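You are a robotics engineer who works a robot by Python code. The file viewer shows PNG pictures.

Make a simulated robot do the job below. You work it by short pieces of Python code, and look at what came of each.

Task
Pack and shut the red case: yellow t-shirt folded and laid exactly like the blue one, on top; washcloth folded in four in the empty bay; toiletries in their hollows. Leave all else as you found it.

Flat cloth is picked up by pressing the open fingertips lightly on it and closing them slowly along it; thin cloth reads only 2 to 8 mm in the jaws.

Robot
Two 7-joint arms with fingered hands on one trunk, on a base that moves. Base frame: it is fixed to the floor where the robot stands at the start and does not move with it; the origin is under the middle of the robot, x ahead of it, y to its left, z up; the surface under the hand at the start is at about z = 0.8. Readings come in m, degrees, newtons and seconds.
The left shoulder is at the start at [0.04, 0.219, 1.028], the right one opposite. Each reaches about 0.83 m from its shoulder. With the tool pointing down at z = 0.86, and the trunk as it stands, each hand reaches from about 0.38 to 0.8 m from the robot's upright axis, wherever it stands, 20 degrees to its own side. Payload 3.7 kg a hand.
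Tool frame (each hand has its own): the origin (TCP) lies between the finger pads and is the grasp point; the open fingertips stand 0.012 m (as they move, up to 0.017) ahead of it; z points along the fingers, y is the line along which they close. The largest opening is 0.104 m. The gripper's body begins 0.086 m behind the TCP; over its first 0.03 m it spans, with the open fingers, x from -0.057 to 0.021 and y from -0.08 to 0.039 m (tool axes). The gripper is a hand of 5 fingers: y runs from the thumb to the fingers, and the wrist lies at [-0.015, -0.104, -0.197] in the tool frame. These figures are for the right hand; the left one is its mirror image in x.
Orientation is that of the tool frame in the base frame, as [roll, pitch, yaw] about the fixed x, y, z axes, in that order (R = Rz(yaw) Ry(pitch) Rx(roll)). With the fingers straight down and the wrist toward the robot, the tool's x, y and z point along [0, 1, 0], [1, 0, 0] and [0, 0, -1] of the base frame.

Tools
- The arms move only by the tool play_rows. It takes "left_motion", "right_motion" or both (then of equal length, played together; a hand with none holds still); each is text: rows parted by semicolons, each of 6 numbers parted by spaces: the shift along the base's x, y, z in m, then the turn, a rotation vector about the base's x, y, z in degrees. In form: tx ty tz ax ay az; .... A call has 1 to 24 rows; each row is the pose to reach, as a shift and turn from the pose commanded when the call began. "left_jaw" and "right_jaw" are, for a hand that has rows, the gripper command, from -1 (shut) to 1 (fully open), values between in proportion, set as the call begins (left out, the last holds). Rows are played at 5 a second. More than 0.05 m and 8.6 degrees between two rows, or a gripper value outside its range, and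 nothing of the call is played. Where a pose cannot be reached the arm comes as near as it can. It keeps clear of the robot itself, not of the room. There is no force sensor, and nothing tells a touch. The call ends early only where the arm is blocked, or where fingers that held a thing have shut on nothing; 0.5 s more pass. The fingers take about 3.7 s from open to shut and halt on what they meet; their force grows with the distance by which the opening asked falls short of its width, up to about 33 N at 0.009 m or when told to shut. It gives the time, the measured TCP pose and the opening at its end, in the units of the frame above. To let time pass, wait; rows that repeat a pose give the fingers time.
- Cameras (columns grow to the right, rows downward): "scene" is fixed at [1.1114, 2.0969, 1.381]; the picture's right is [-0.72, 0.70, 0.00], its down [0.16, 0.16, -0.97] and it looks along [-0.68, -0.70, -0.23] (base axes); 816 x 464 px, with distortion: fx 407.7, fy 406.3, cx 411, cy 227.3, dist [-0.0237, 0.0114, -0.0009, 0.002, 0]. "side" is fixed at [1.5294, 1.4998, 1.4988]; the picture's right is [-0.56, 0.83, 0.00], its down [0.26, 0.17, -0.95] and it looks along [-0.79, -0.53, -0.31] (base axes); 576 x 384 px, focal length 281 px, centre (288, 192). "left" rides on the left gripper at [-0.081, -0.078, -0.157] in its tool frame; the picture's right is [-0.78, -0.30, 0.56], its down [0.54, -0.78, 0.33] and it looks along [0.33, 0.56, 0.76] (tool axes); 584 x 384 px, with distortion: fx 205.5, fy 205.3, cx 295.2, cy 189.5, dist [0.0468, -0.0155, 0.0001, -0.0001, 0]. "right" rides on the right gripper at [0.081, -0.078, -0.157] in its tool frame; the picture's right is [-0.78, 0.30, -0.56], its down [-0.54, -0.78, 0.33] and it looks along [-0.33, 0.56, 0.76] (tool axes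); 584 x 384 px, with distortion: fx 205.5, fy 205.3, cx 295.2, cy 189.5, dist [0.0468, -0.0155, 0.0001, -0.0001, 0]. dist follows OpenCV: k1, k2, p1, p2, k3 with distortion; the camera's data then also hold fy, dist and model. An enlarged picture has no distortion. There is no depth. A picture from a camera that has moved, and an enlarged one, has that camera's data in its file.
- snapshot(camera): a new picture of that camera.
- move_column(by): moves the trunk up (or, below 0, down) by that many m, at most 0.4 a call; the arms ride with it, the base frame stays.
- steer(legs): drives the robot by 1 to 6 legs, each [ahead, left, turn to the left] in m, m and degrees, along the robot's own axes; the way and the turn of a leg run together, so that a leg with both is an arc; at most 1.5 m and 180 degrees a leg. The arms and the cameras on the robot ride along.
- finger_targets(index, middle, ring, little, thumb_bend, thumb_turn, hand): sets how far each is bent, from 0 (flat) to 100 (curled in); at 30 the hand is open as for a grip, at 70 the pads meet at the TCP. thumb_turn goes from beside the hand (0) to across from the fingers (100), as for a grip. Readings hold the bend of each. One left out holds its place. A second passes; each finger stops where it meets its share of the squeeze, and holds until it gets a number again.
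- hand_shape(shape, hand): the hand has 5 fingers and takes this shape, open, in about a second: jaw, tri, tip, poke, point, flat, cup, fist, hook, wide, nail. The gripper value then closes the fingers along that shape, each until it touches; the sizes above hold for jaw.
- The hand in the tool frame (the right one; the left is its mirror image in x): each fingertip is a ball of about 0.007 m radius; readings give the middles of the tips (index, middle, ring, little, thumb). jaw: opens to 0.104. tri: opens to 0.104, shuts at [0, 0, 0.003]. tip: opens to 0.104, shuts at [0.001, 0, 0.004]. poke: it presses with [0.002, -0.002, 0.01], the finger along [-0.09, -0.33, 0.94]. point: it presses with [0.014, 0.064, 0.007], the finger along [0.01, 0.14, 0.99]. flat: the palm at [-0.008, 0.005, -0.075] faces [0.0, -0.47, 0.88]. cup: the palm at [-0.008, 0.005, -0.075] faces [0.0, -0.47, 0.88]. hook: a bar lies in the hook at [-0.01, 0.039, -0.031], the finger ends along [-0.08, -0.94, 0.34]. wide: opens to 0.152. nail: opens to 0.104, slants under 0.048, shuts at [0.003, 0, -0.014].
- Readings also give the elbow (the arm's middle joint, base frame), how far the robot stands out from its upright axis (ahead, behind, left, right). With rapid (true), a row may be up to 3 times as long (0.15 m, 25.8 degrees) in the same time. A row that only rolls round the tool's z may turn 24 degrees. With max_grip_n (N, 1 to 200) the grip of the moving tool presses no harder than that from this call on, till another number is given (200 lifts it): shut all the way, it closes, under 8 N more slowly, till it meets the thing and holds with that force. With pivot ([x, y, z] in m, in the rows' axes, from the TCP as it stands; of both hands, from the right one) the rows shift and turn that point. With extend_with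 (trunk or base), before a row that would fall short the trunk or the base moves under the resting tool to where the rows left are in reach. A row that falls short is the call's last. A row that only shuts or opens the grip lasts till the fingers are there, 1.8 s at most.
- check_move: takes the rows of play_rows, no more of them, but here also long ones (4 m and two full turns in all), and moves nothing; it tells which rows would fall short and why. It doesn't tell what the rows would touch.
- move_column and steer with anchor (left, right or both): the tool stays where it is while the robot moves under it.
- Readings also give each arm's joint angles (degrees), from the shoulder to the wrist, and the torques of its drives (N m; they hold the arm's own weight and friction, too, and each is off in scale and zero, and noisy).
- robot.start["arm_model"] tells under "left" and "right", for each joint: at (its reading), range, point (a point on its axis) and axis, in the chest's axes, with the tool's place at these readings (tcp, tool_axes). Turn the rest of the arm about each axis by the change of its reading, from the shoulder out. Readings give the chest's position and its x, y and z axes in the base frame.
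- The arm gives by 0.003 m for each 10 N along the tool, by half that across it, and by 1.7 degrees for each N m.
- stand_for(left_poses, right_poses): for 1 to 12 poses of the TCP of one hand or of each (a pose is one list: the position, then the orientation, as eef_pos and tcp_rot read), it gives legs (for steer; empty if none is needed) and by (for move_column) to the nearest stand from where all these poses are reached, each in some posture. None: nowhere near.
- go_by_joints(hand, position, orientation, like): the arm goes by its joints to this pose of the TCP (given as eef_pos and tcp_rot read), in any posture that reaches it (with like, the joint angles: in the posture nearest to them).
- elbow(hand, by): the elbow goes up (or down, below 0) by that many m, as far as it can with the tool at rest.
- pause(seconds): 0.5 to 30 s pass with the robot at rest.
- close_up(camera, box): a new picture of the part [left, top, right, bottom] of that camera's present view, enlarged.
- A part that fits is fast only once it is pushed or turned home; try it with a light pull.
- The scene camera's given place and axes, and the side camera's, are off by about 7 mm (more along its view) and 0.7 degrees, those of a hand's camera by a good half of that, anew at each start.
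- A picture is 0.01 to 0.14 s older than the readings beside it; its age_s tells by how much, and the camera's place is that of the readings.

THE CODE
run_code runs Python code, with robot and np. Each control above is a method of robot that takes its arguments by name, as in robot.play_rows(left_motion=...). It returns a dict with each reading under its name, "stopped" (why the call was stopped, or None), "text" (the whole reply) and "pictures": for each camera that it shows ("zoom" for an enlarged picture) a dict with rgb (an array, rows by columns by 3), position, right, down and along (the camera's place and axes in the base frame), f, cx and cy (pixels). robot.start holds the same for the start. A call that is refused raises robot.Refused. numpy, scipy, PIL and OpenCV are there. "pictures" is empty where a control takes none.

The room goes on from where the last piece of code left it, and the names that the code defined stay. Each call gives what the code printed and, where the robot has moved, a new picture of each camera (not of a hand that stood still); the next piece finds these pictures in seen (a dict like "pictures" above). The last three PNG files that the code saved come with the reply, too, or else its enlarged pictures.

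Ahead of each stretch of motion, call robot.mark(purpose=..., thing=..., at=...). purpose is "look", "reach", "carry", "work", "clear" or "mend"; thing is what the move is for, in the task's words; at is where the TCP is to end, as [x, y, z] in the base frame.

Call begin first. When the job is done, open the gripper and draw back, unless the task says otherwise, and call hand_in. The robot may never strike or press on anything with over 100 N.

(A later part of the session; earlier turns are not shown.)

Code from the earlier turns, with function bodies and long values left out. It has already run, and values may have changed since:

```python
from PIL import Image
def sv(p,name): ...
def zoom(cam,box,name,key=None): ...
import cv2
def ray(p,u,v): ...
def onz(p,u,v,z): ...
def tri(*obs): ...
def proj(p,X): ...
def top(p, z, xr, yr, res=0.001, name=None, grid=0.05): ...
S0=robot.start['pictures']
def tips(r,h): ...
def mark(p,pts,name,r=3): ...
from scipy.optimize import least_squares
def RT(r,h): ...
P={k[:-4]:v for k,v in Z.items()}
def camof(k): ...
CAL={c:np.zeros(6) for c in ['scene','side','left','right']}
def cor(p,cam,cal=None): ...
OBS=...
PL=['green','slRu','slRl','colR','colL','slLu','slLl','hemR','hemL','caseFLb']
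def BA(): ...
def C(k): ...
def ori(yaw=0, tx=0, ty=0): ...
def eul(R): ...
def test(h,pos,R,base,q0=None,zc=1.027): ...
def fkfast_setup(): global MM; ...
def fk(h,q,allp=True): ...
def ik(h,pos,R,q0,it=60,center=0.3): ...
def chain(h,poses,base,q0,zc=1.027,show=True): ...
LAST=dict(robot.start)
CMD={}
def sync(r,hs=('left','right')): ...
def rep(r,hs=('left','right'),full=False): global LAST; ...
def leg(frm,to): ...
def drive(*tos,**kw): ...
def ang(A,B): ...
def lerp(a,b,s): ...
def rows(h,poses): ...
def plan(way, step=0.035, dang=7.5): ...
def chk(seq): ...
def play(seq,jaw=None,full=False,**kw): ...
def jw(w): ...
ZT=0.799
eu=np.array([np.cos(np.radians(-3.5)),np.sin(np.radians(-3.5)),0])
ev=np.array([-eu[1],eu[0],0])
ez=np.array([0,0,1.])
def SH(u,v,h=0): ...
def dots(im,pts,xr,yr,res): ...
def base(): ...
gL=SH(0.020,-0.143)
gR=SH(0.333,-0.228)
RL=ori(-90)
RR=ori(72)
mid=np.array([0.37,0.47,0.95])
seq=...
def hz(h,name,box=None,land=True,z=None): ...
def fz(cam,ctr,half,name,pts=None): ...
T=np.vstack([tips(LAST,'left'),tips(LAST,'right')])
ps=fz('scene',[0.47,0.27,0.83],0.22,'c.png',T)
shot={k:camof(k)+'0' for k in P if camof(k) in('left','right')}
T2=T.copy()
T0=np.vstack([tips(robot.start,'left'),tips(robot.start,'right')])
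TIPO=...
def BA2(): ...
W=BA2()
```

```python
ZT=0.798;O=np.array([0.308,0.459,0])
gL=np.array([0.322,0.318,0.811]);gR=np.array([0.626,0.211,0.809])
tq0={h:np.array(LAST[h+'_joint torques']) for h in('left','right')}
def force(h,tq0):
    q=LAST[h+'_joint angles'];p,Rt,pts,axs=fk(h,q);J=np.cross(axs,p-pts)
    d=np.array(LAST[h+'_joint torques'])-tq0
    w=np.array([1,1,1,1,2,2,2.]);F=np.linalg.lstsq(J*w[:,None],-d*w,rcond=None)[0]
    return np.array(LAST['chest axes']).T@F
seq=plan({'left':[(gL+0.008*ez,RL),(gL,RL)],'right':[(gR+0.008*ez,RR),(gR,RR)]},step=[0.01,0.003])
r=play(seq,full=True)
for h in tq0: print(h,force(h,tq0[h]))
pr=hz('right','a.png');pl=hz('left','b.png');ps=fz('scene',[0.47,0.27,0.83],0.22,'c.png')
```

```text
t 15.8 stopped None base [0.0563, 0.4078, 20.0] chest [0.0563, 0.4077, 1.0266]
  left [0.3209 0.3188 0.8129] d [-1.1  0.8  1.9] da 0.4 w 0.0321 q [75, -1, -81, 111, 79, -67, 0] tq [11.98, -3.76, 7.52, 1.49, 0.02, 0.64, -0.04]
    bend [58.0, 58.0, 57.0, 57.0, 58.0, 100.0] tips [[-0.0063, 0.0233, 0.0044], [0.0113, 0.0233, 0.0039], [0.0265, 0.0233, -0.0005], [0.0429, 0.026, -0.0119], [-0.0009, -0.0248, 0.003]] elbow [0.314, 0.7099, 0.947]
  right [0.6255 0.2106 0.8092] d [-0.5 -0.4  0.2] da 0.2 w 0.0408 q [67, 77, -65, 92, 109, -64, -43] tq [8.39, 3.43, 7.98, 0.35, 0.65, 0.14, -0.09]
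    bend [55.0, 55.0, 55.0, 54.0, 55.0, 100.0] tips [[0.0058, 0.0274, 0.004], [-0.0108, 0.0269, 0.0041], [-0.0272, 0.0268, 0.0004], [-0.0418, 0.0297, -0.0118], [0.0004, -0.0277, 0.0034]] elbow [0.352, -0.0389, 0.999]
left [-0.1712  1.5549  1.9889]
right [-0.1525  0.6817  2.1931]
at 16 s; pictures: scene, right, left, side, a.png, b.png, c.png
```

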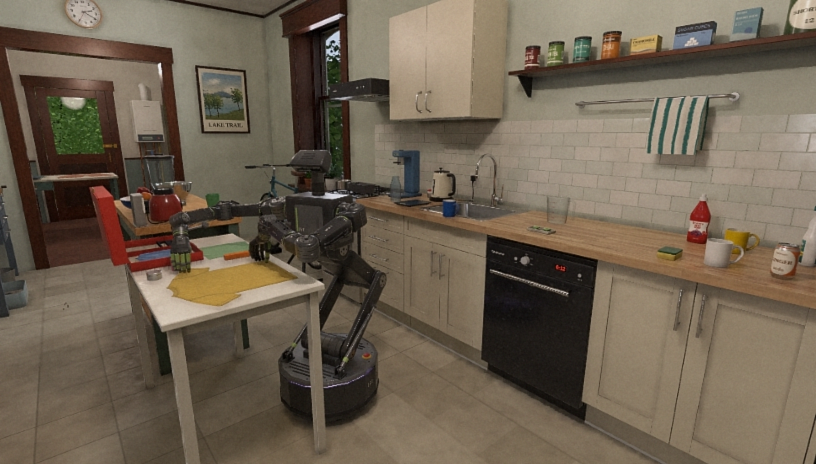

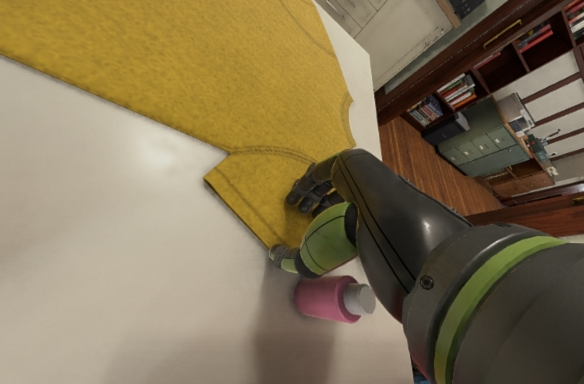

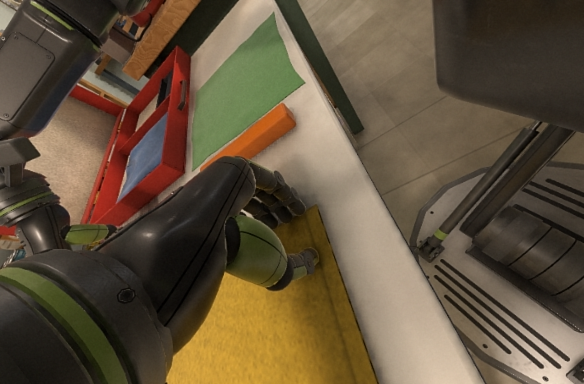

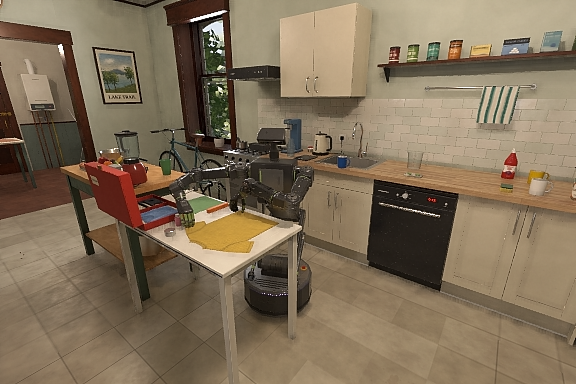

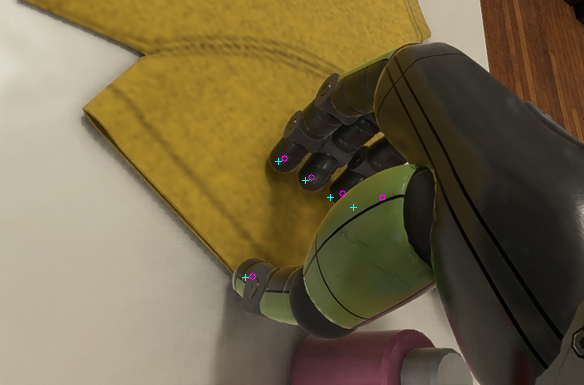

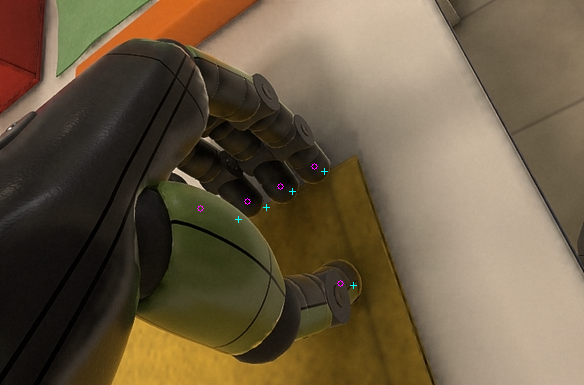

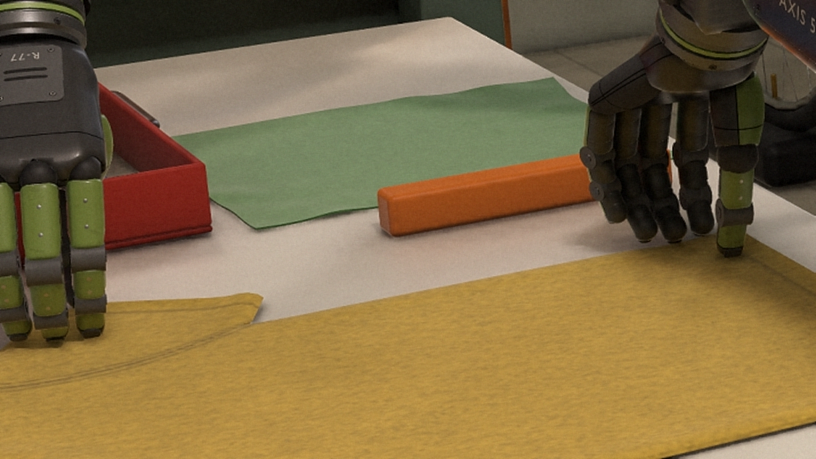

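```python
gL=gL-0.003*ez;gR=gR-0.0025*ez
r=play(plan({'left':[(gL,RL)],'right':[(gR,RR)]},step=0.002),full=True)
for h in tq0: print(h,force(h,tq0[h]))
```

```text
t 16.4 stopped None base [0.0563, 0.4078, 20.0] chest [0.0555, 0.4079, 1.0267]
  left [0.3208 0.3181 0.8123] d [-1.2  0.1  4.3] da 0.3 w 0.0324 q [75, -1, -82, 111, 79, -67, 0] tq [9.98, -3.09, 5.1, 1.15, -0.18, 0.49, -0.15]
    bend [58.0, 58.0, 57.0, 57.0, 57.0, 100.0] tips [[-0.0063, 0.0233, 0.0044], [0.0113, 0.0233, 0.0039], [0.0265, 0.0233, -0.0005], [0.0429, 0.026, -0.0119], [-0.0009, -0.0248, 0.003]] elbow [0.3151, 0.7091, 0.9469]
  right [0.6259 0.211  0.8088] d [-0.1  0.   2.3] da 0.2 w 0.041 q [67, 76, -65, 92, 109, -64, -43] tq [8.09, 3.39, 6.64, 0.31, 0.47, 0.2, -0.04]
    bend [55.0, 55.0, 55.0, 54.0, 54.0, 100.0] tips [[0.0058, 0.0274, 0.004], [-0.0108, 0.0269, 0.0041], [-0.0272, 0.0268, 0.0004], [-0.0418, 0.0297, -0.0118], [0.0004, -0.0277, 0.0034]] elbow [0.353, -0.0389, 0.998]
left [-0.5014  3.8906  9.6911]
right [-0.711   0.5412  4.2836]
at 16 s; pictures: scene, side
```

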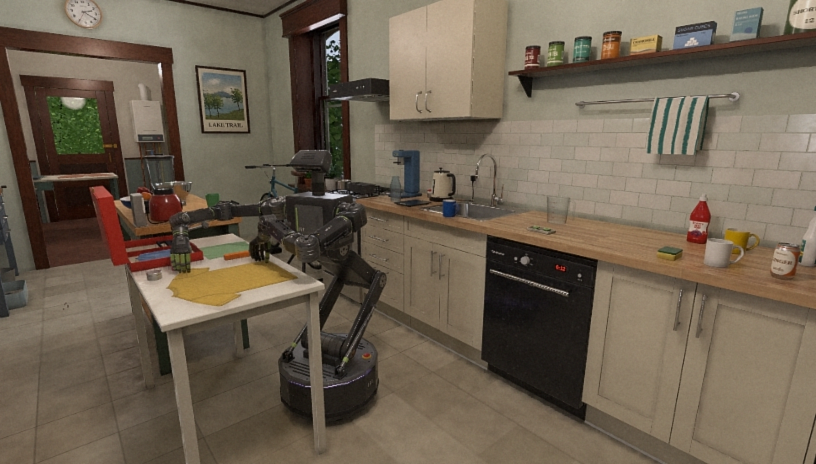

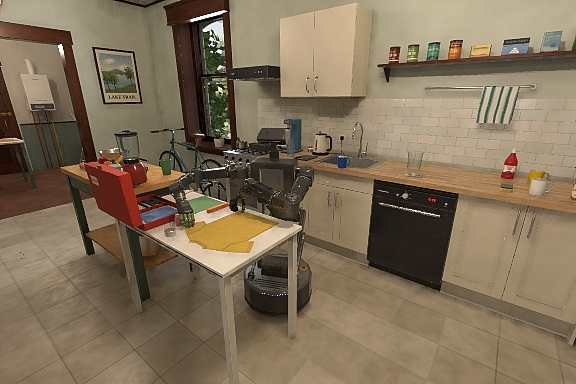

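```python
def pinchseq(h,d,n,tot,dz=0):
    p,R=CMD[h];return [(p+np.array(d)*min(1,(k+1)/n)+dz*ez,R) for k in range(tot)]
seq={'left':pinchseq('left',0.013*ev,5,9,0.001),'right':pinchseq('right',0.017*RR[:,1],7,9,-0.0005)}
r=play(seq,jaw={'left':-1,'right':-1},full=True)
pr=hz('right','a.png',land=False);pl=hz('left','b.png',land=False);ps=fz('scene',[0.47,0.27,0.83],0.22,'c.png')
```

```text
t 18.7 stopped None base [0.0563, 0.4078, 20.0] chest [0.0553, 0.4082, 1.0267]
  left [0.3212 0.3312 0.8122] d [-1.6  0.2  3.2] da 0.3 w 0.0 q [75, 1, -81, 113, 79, -67, -1] tq [10.64, -3.34, 6.19, 1.41, 0.01, 0.49, -0.06]
    bend [69.0, 72.0, 72.0, 72.0, 70.0, 100.0] tips [[-0.0071, 0.0033, 0.0043], [0.0121, 0.0, 0.0036], [0.0274, 0.0, -0.0005], [0.0425, 0.0009, -0.0115], [-0.0003, -0.0075, 0.003]] elbow [0.3108, 0.7209, 0.9461]
  right [0.6313 0.2275 0.8097] d [0.  0.3 3.7] da 0.2 w 0.0 q [67, 74, -65, 92, 107, -63, -41] tq [6.79, 3.45, 5.54, 0.77, 0.21, -0.14, -0.06]
    bend [68.0, 70.0, 72.0, 72.0, 70.0, 100.0] tips [[0.0062, 0.0042, 0.0055], [-0.0114, 0.0033, 0.0055], [-0.0274, 0.0002, -0.0002], [-0.043, 0.0021, -0.0118], [0.0008, -0.0097, 0.0042]] elbow [0.363, -0.0311, 0.9939]
at 19 s; pictures: scene, right, left, side, a.png, b.png, c.png
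```

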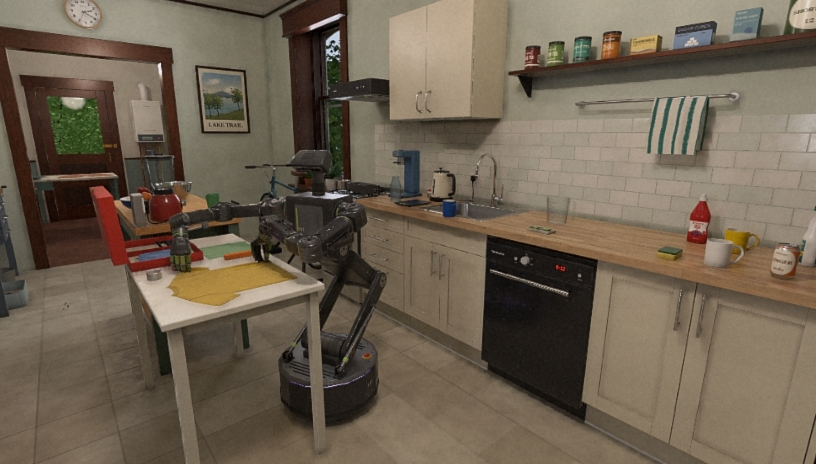

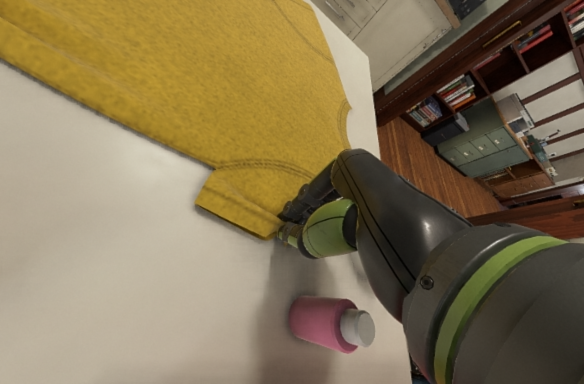

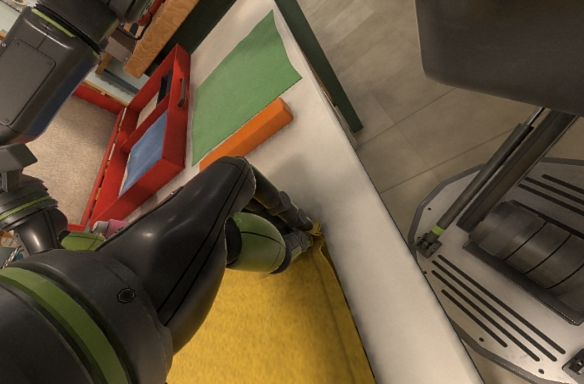

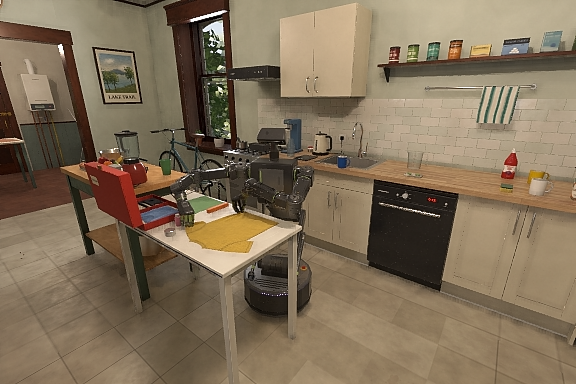

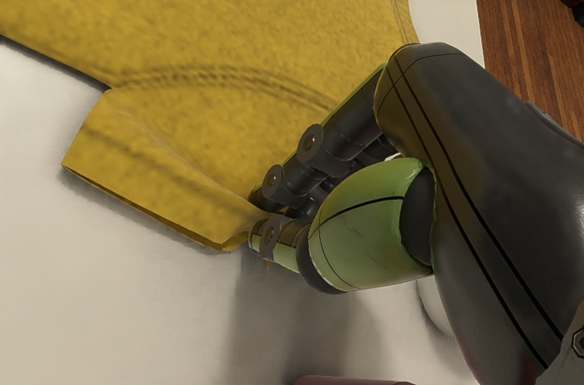

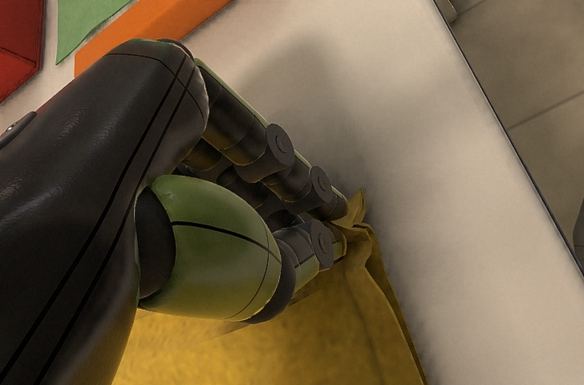

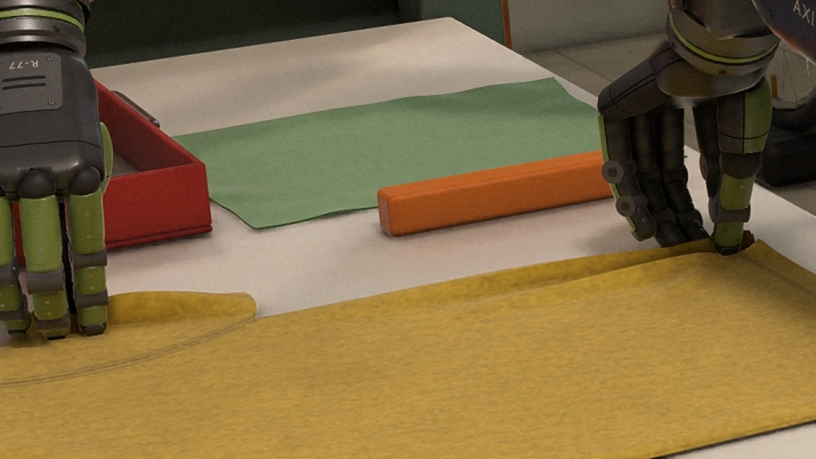

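```python
def UV(X): d=np.array(X)-O;return np.array([d@eu,d@ev,d[2]-ZT])
print(UV(LAST['left_eef_pos']),UV(LAST['right_eef_pos']))
def arcp(u0,u1,v0,v1,h0,h1,H,th):
    s=(1-np.cos(np.radians(th)))/2
    return SH(u0+(u1-u0)*s,v0+(v1-v0)*s,h0+(h1-h0)*s+H*np.sin(np.radians(th)))
def fL(th): return arcp(0.021,0.019,-0.127,-0.052,0.014,0.024,0.032,th),ori(-90,-28*th/180)
def fR(th): return arcp(0.337,0.338,-0.211,0.031,0.012,0.024,0.105,th),ori(72+20*th/180,-28*th/180)
ths=np.arange(8,181,8.6)
chain('left',[fL(t) for t in(0,90,180)],base(),LAST['left_joint angles']);chain('right',[fR(t) for t in(0,90,180)],base(),LAST['right_joint angles'])
chk({'left':[fL(t) for t in ths],'right':[fR(t) for t in ths]})
robot.mark(purpose='work',thing='yellow t-shirt',at=fR(180)[0].tolist())
ths=np.linspace(8,80,9)
r=play({'left':[fL(t) for t in ths],'right':[fR(t) for t in ths]},full=True)
pr=hz('right','a.png',land=False);pd=fz('side',[0.52,0.42,0.83],0.3,'b.png');ps=fz('scene',[0.52,0.40,0.85],0.3,'c.png')
```

```text
[ 0.021  -0.1268  0.0142] [ 0.3368 -0.2113  0.0117]
  left [0.32 0.33 0.81] err 0.000 0.0 marg 25 [ 80.   2. -86. 114.  82. -60.   1.] elb [0.32 0.73 0.98]
  left [0.32 0.37 0.85] err 0.000 0.0 marg 22 [ 77.  17. -81. 121.  90. -50. -10.] elb [0.28 0.8  0.96]
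  left [0.32 0.41 0.82] err 0.000 0.0 marg 21 [ 62.  31. -77. 123. 101. -42. -35.] elb [0.21 0.85 0.9 ]
  right [0.63 0.23 0.81] err 0.000 0.0 marg 51 [ 67.  74. -65.  92. 107. -63. -40.] elb [ 0.37 -0.03  0.99]
  right [0.64 0.35 0.92] err 0.000 0.0 marg 31 [ 99.  49. -83.  82. 103. -83. -28.] elb [0.46 0.08 1.06]
  right [0.65 0.47 0.82] err 0.000 0.0 marg 33 [ 95.  19. -96.  56. 102. -82. -36.] elb [0.49 0.24 1.05]
every row is in reach
left fingertips at the last pose, as now bent (base frame): [[0.316, 0.402, 0.821], [0.335, 0.404, 0.82], [0.351, 0.406, 0.823], [0.365, 0.411, 0.834], [0.323, 0.412, 0.817]]
right fingertips at the last pose, as now bent (base frame): [[0.64, 0.47, 0.816], [0.658, 0.47, 0.817], [0.675, 0.47, 0.821], [0.689, 0.478, 0.831], [0.647, 0.461, 0.823]]
t 21.4 stopped None base [0.0563, 0.4078, 20.0] chest [0.0567, 0.4093, 1.0267]
  left [0.3209 0.3622 0.8484] d [-1.4  0.3  0.8] da 0.4 w 0.0 q [70, 13, -73, 120, 85, -61, -8] tq [11.44, -2.74, 7.73, 2.3, 0.11, 1.03, -0.06]
    bend [69.0, 72.0, 72.0, 72.0, 70.0, 100.0] tips [[-0.0071, 0.0033, 0.0043], [0.0121, 0.0, 0.0036], [0.0274, 0.0, -0.0005], [0.0425, 0.0009, -0.0115], [-0.0003, -0.0075, 0.003]] elbow [0.2789, 0.7778, 0.925]
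  right [0.6375 0.3275 0.919 ] d [-0.5 -0.1  0.6] da 0.5 w 0.0 q [88, 51, -67, 84, 96, -89, -28] tq [13.12, 0.25, 8.38, 1.04, 0.61, 0.44, -0.09]
    bend [68.0, 71.0, 72.0, 72.0, 71.0, 100.0] tips [[0.0072, 0.0036, 0.0046], [-0.011, 0.0024, 0.0041], [-0.0274, 0.0002, -0.0002], [-0.043, 0.0021, -0.0118], [0.0006, -0.007, 0.0034]] elbow [0.4471, 0.0671, 1.029]
at 22 s; pictures: scene, right, left, side, a.png, b.png, c.png
```

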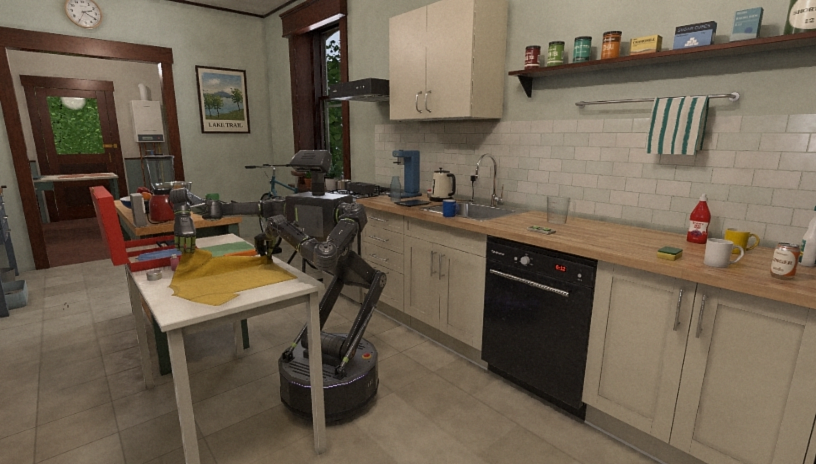

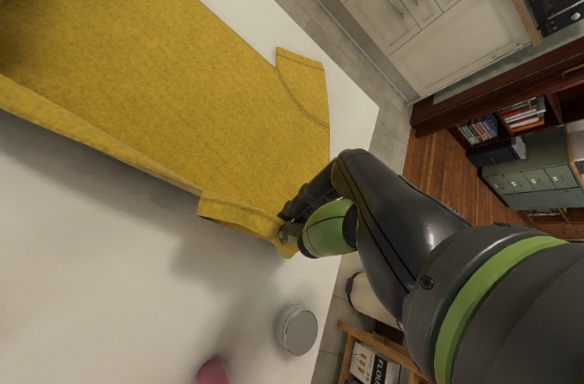

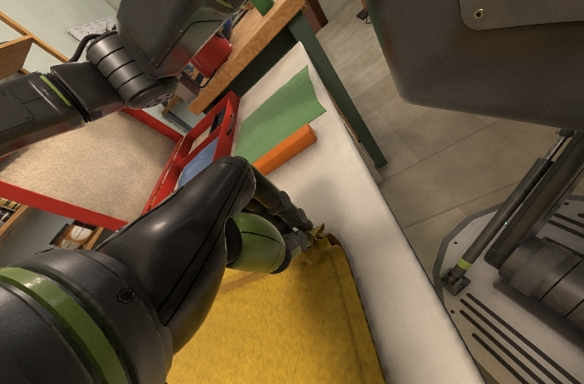

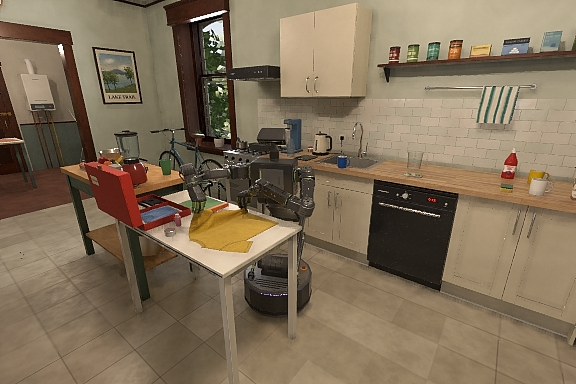

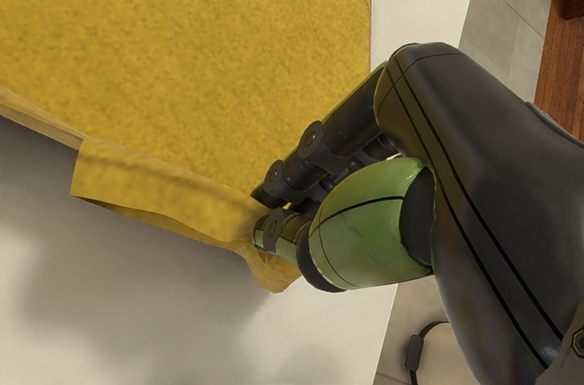

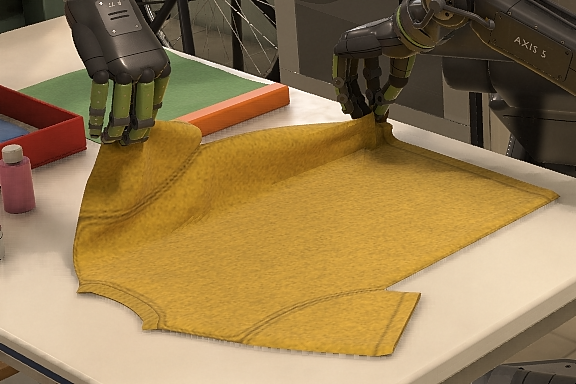

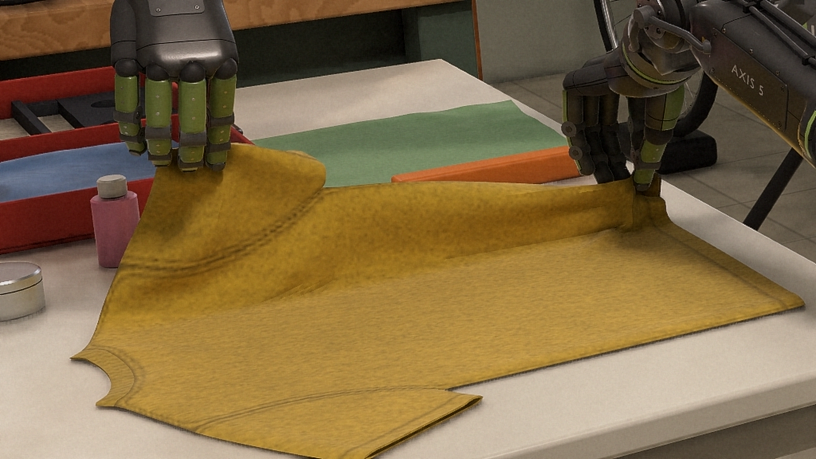

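```python
for n,(u,v) in {'colR':(77,292),'colL':(143,330),'hemL':(559,196),'slLu':(393,353)}.items(): print(n,onz(pd,u,v,0.801)-W[n])
ths=np.linspace(89,180,11)
r=play({'left':[fL(t) for t in ths],'right':[fR(t) for t in ths]},full=False)
pd=fz('side',[0.52,0.42,0.83],0.3,'b.png');ps=fz('scene',[0.52,0.40,0.85],0.3,'c.png')
top(cor(seen['right'],'right'),0.805,(0.25,0.85),(0.2,0.75),0.001,'a.png')
```

```text
colR [-0.007  -0.0115  0.0008]
colL [-0.0018 -0.0107  0.0013]
hemL [ 0.0012 -0.0018 -0.    ]
slLu [ 0.003  -0.0075  0.001 ]
t 25.1 stopped None base [0.0563, 0.4078, 20.0] chest [0.0566, 0.4101, 1.0267]
  left [0.3229 0.4069 0.8235] d [-0.9  1.   1.5] da 0.3 w 0.0 q [54, 28, -68, 122, 95, -51, -33] tq [11.23, -2.35, 6.33, 3.24, 0.43, 0.87, 0.0]
  right [0.6472 0.4692 0.8221] d [-0.1 -0.1  0.1] da 0.3 w 0.0 q [87, 19, -78, 56, 87, -90, -35] tq [17.48, 0.38, 6.31, 1.52, 0.42, 0.02, -0.15]
at 25 s; pictures: scene, right, left, side, b.png, c.png, a.png
```

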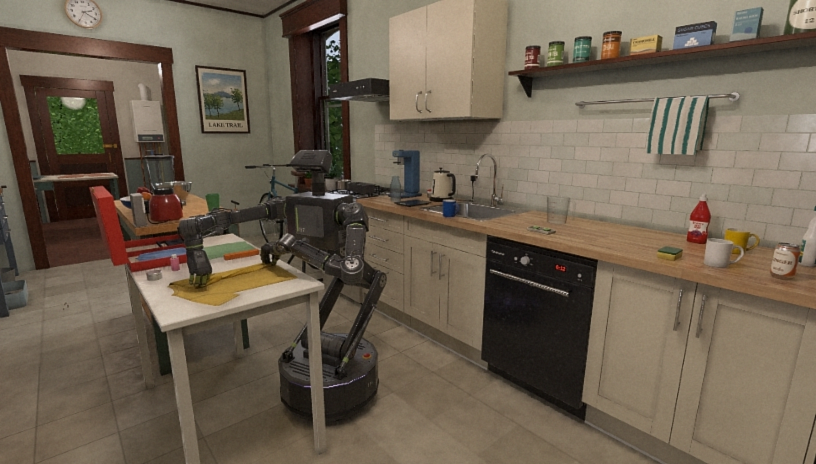

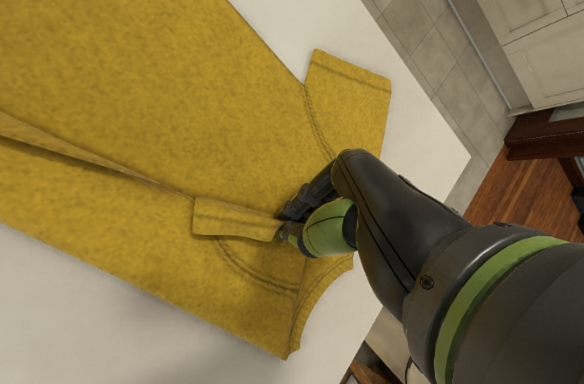

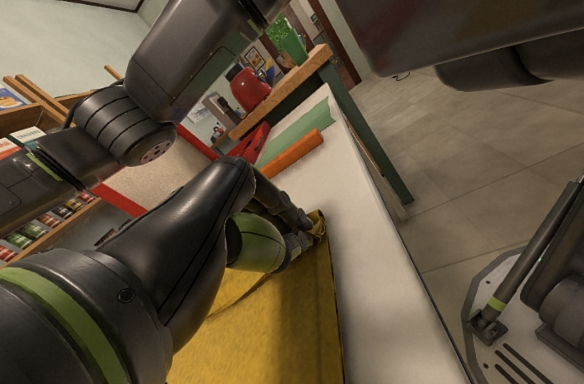

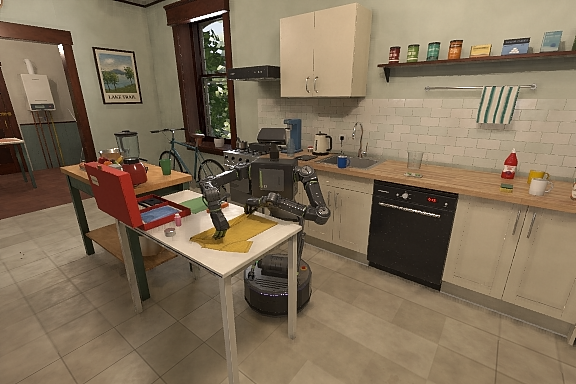

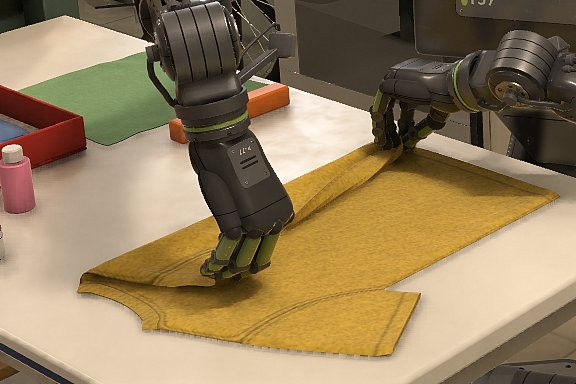

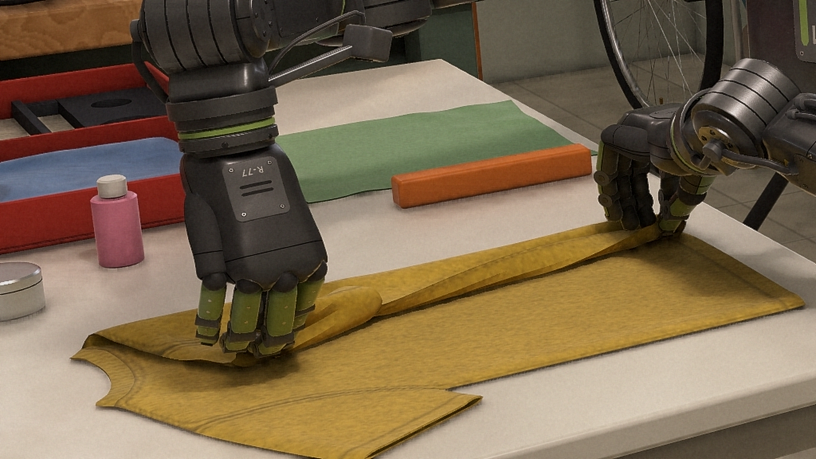

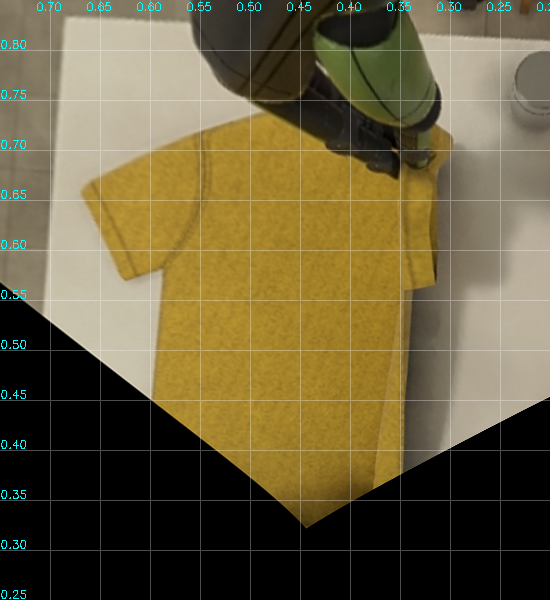

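```python
def snap(h): return cor(robot.snapshot(camera=h)['pictures'][h],h)
p=snap('right')
top(p,0.805,(0.25,0.85),(0.2,0.75),0.0007,'a.png')
pr=hz('right','b.png',box=[150,130,400,384],land=False);pl=hz('left','c.png',land=False)
```

```text
at 25 s; pictures: a.png, b.png, c.png
```

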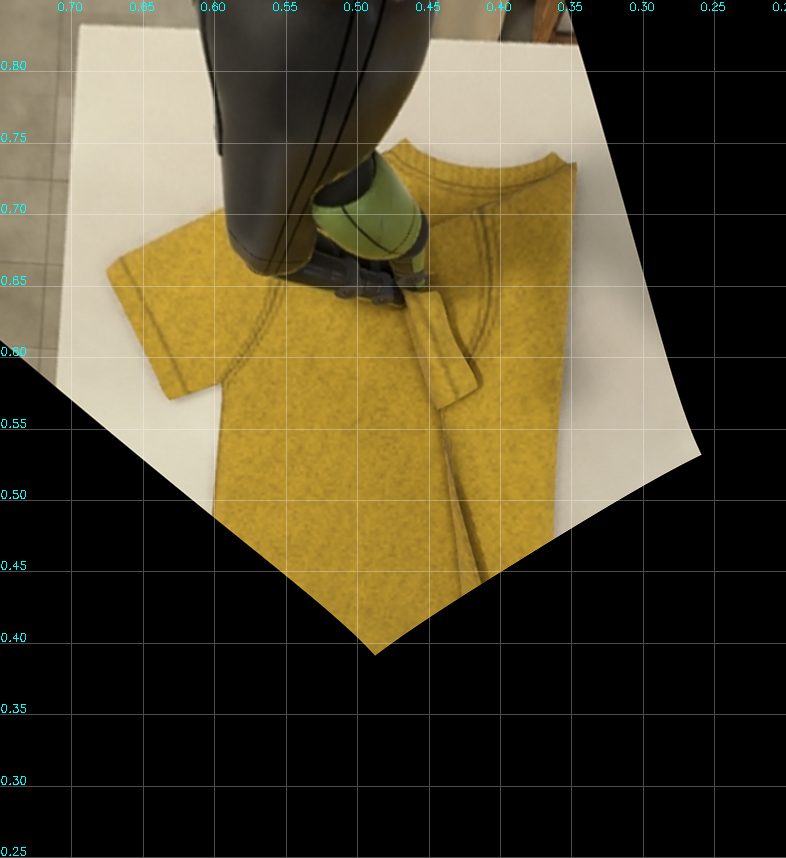

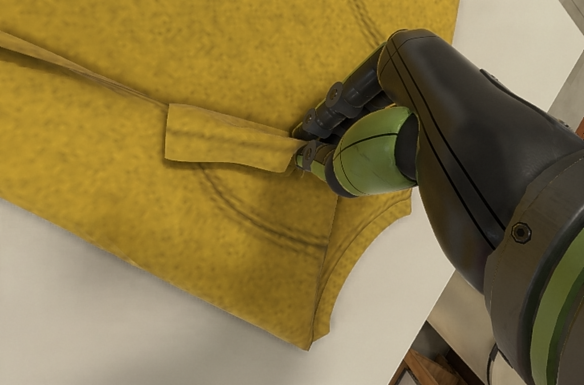

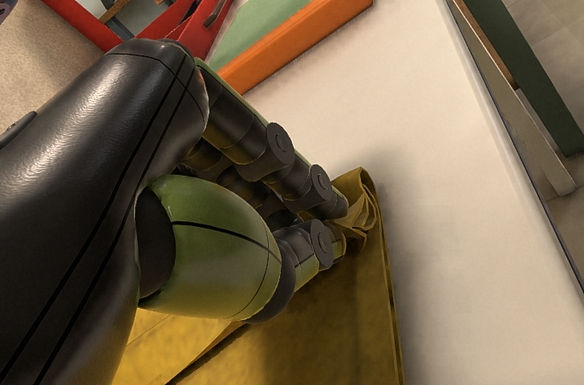

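```python
def onx(p,u,v,x):
    o,d=ray(p,u,v); return o+d*(x-o[0])/d[0]
print('hem loop',onx(pl,360,167,0.303),onz(pl,360,167,0.806),onz(pl,360,167,0.812))
print('hem edge',onz(pl,406,380,0.801),onz(pl,390,260,0.801))
print('fold far',tri((pr,309,350),(pd,82,277),(ps,88,336)))
print('colR',tri((pr,329,332),(pd,77,292),(ps,71,358)))
print('colL',tri((pr,411,212),(pd,143,330),(ps,97,405)))
for u,v in((0,203),(100,250),(200,297),(309,350)): print(onz(pr,u,v,0.806))
print('armpit L',tri((pd,386,288),(ps,447,389),(p,303,84)),'slLu',tri((pd,393,353),(p,391,80)),'hemL',tri((pd,559,196),(ps,803,305)))
```

```text
hem loop [0.303  0.38   0.8156] [0.3082 0.3658 0.806 ] [0.305  0.3747 0.812 ]
hem edge [0.3065 0.465  0.801 ] [0.3044 0.4202 0.801 ]
fold far (array([0.7322, 0.352 , 0.8082]), [0.0026, 0.0024, 0.0008])
colR (array([0.7466, 0.3627, 0.7998]), [0.002, 0.0007, 0.0014])
colL (array([0.7577, 0.469 , 0.7987]), [0.0019, 0.0013, 0.0006])
[0.5275 0.3588 0.806 ]
[0.5806 0.3564 0.806 ]
[0.6457 0.3534 0.806 ]
[0.7366 0.3481 0.806 ]
armpit L (array([0.5794, 0.6012, 0.799 ]), [0.0025, 0.0009, 0.0034]) slLu (array([0.6635, 0.6852, 0.7984]), [0.0019, 0.0019]) hemL (array([0.3211, 0.6215, 0.8012]), [0.0003, 0.0003])
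at 25 s; pictures: none, as the robot has not moved
```

```python
pL,RL=CMD['left'];pR,RR=CMD['right']
seq=plan({'left':[(pL-0.003*ev+0.003*ez,RL),(pL-0.005*ev,RL)],'right':[(pR-0.022*ev+0.012*ez,RR),(pR-0.032*ev+0.002*eu,RR)]},step=0.008)
r=play(seq)
p=snap('right');top(p,0.805,(0.25,0.85),(0.2,0.75),0.0007,'a.png')
pd=fz('side',[0.52,0.42,0.83],0.3,'b.png');ps=fz('scene',[0.52,0.40,0.85],0.3,'c.png')
```

```text
t 26.7 stopped None base [0.0563, 0.4078, 20.0] chest [0.0565, 0.4098, 1.0275]
  left [0.3227 0.4006 0.8231] d [-0.8 -0.3  1.1] da 0.3 w 0.0 q [55, 27, -69, 122, 95, -50, -32] tq [10.47, -2.57, 6.3, 3.15, 0.53, 0.87, -0.06]
  right [0.647  0.4363 0.8213] d [-0.3 -0.9 -0.7] da 0.3 w 0.0 q [86, 25, -77, 62, 87, -91, -35] tq [17.2, -0.87, 6.16, 0.7, 0.43, 0.04, -0.14]
at 27 s; pictures: scene, right, left, side, a.png, b.png, c.png
```

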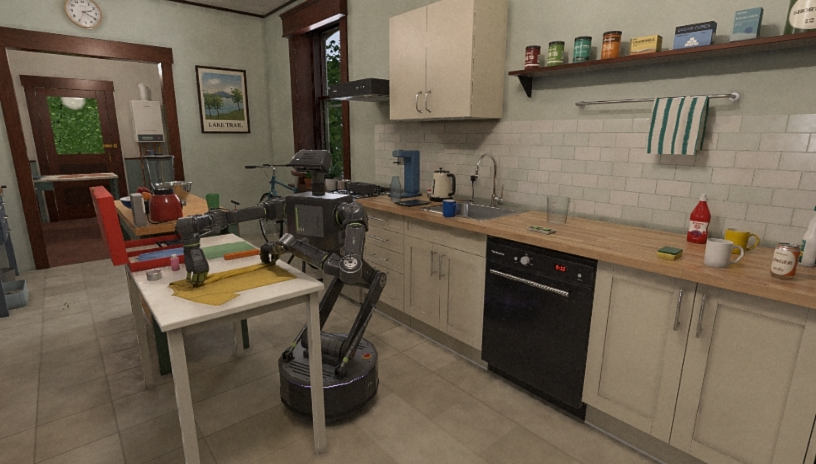

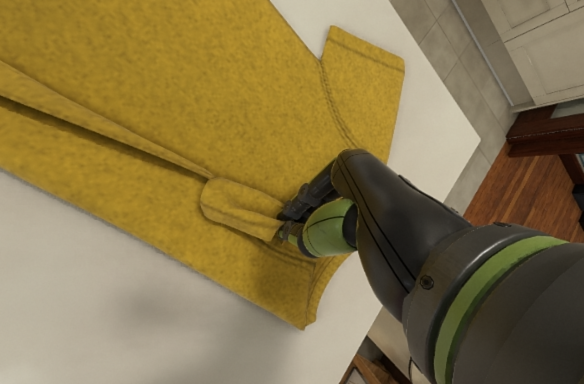

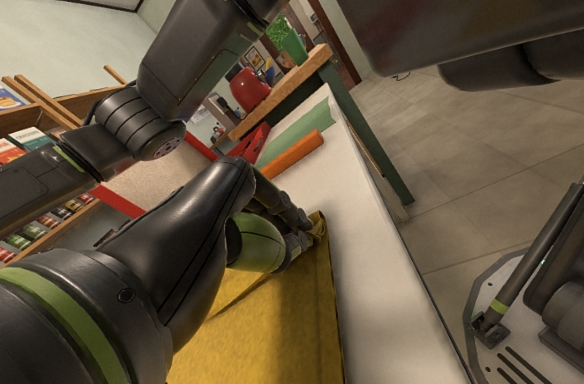

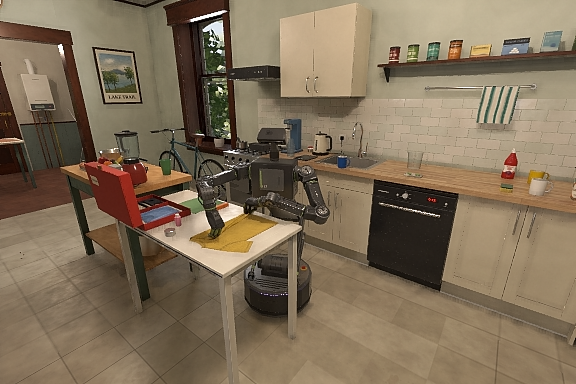

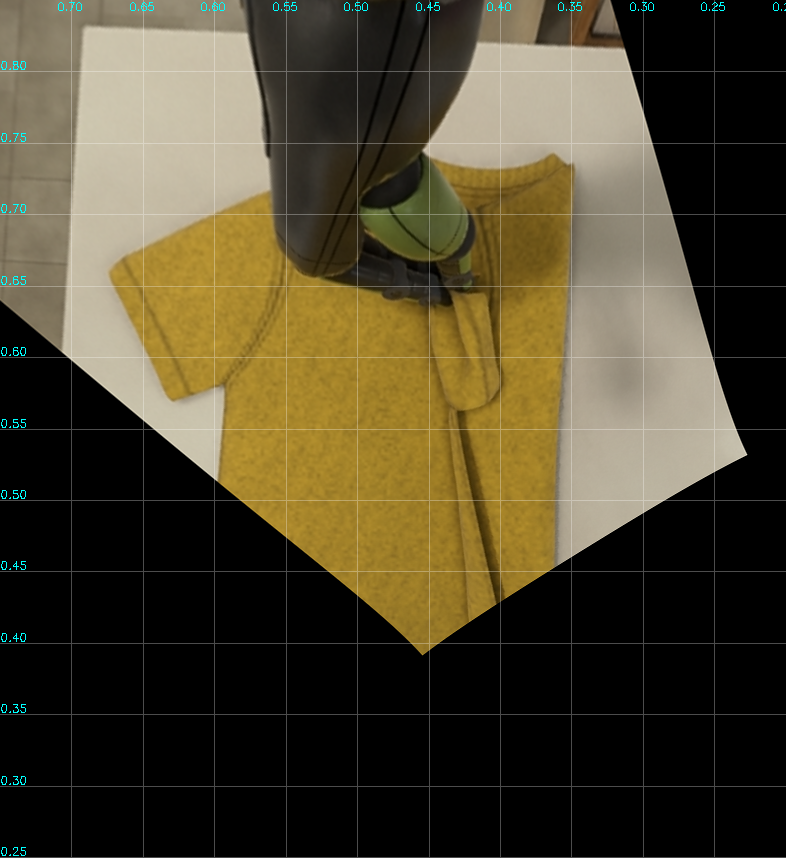

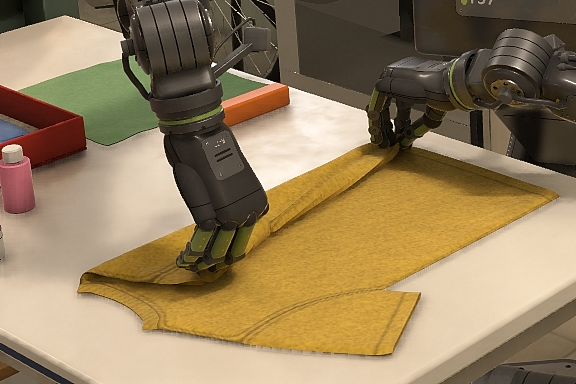

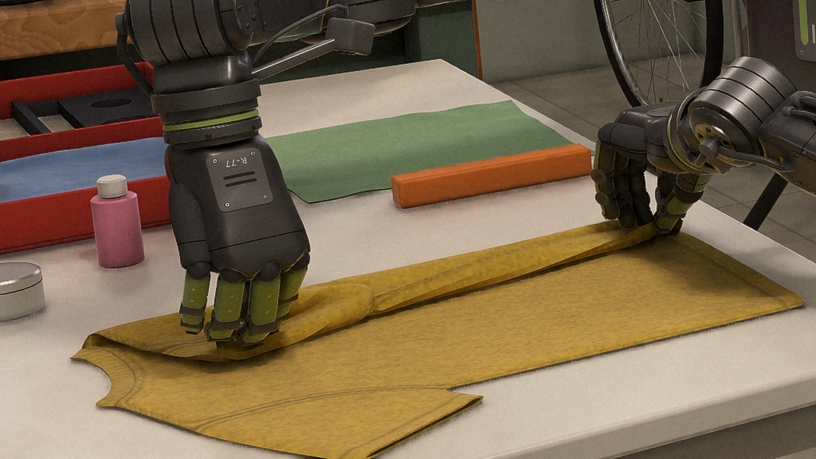

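```python
robot.mark(purpose='mend',thing='yellow t-shirt',at=[0.647,0.444,0.822])
pL,RL=CMD['left'];pR,RR=CMD['right']
def wR(y,h,t): return (np.array([0.647-(0.444-y)*0.09,y,ZT+h]),ori(92-8*(1-t),-28*t))
def wL(dv,dh): return (pL+dv*ev+dh*ez,RL)
way={'right':[wR(0.415,0.062,0.85),wR(0.375,0.098,0.7),wR(0.338,0.112,0.55),wR(0.375,0.095,0.7),wR(0.41,0.062,0.9),wR(0.432,0.034,1),wR(0.444,0.024,1)],
     'left':[wL(-0.004,0.01),wL(-0.014,0.02),wL(-0.026,0.024),wL(-0.015,0.018),wL(-0.006,0.009),wL(-0.002,0.002),wL(0.001,0)]}
r=play(plan(way,step=[0.025,0.025,0.02,0.022,0.02,0.014,0.008]))
p=snap('right');top(p,0.805,(0.25,0.85),(0.2,0.75),0.0007,'a.png')
pd=fz('side',[0.52,0.42,0.83],0.3,'b.png');ps=fz('scene',[0.52,0.40,0.85],0.3,'c.png')
```

```text
t 30.5 stopped None base [0.0563, 0.4078, 20.0] chest [0.0566, 0.41, 1.0276]
  right [0.6472 0.4434 0.8215] d [ 0.2 -0.6 -0.5] da 0.2 w 0.0 q [86, 24, -77, 61, 87, -91, -36] tq [17.02, 0.32, 6.56, 1.48, 0.47, 0.16, -0.11]
  left [0.3224 0.4027 0.8235] d [-1.1  0.8  1.5] da 0.2 w 0.0 q [54, 27, -68, 122, 95, -50, -32] tq [10.88, -2.19, 6.51, 3.23, 0.37, 0.83, -0.01]
at 31 s; pictures: scene, right, side, a.png, b.png, c.png
```

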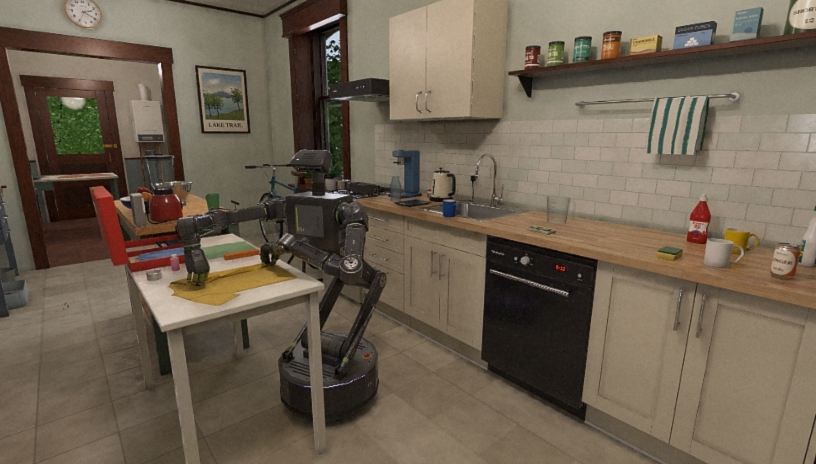

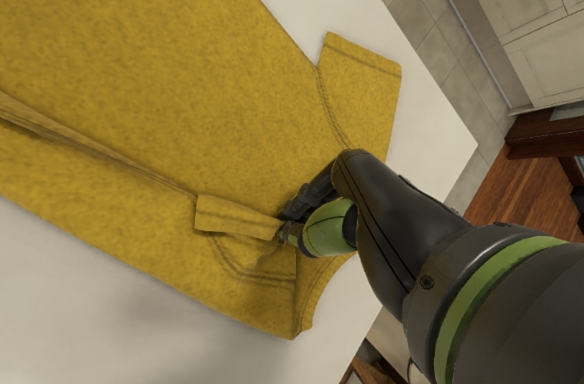

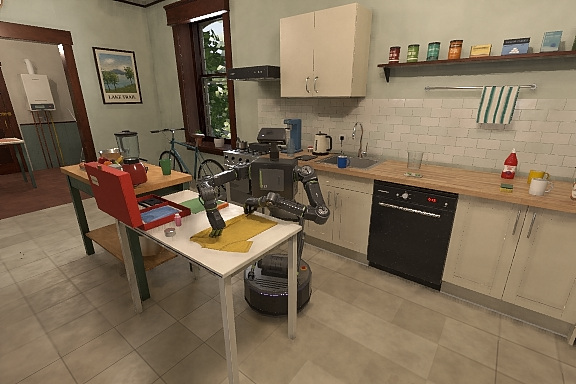

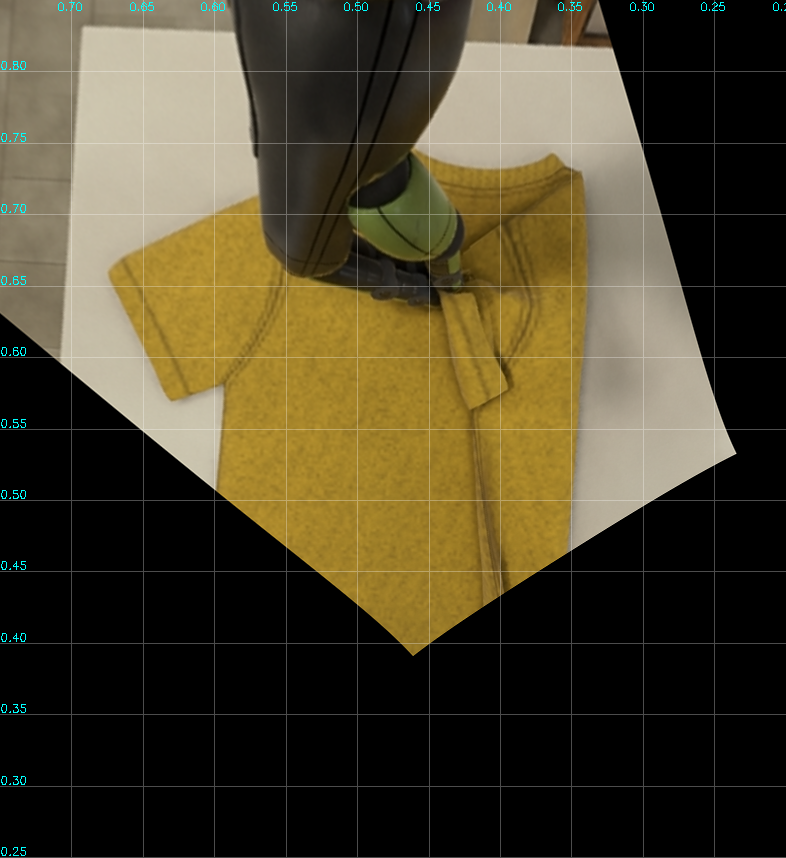

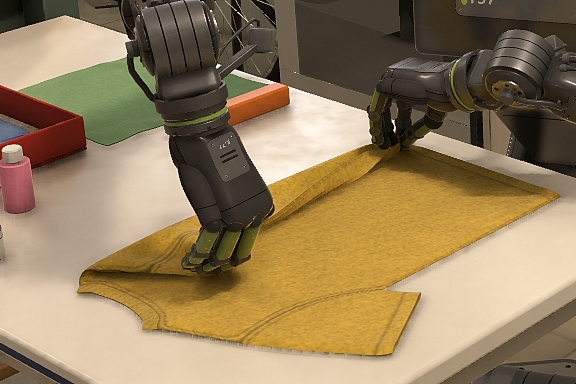

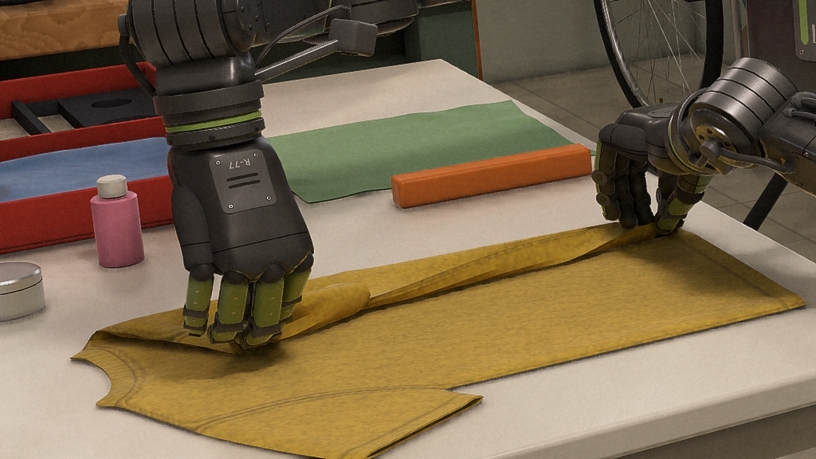

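```python
pL,RL=CMD['left'];pR,RR=CMD['right']
robot.mark(purpose='clear',thing='yellow t-shirt',at=(pR+0.04*ev+0.05*ez).tolist())
way={'left':[(pL+0.004*ev+0.008*ez,RL),(pL+0.04*ev+0.022*ez,RL),(pL+0.06*ev+0.06*ez,ori(-90,-15))],'right':[(pR+0.004*ev+0.008*ez,RR),(pR+0.045*ev+0.022*ez,RR),(pR+0.06*ev+0.07*ez,ori(90,-15))]}
r=play(plan(way,step=[0.002,0.012,0.022]),jaw={'left':jw(0.036),'right':jw(0.036)})
p=snap('right');top(p,0.805,(0.25,0.85),(0.2,0.75),0.0007,'a.png')
pd=fz('side',[0.52,0.42,0.83],0.3,'b.png');ps=fz('scene',[0.52,0.40,0.85],0.3,'c.png')
```

```text
t 33.5 stopped None base [0.0563, 0.4078, 20.0] chest [0.0566, 0.4101, 1.027]
  left [0.3267 0.4621 0.8834] d [-0.5  0.3  1.4] da 0.1 w 0.0354 q [70, 30, -63, 124, 103, -64, -23] tq [12.27, -1.83, 7.23, 1.0, 0.43, 0.86, -0.01]
  right [0.6509 0.5037 0.8915] d [ 0.2 -0.2 -0.5] da 0.4 w 0.0375 q [90, 20, -72, 56, 92, -87, -34] tq [17.51, -1.03, 6.76, 0.69, 0.62, 0.24, -0.11]
at 33 s; pictures: scene, right, left, side, a.png, b.png, c.png
```

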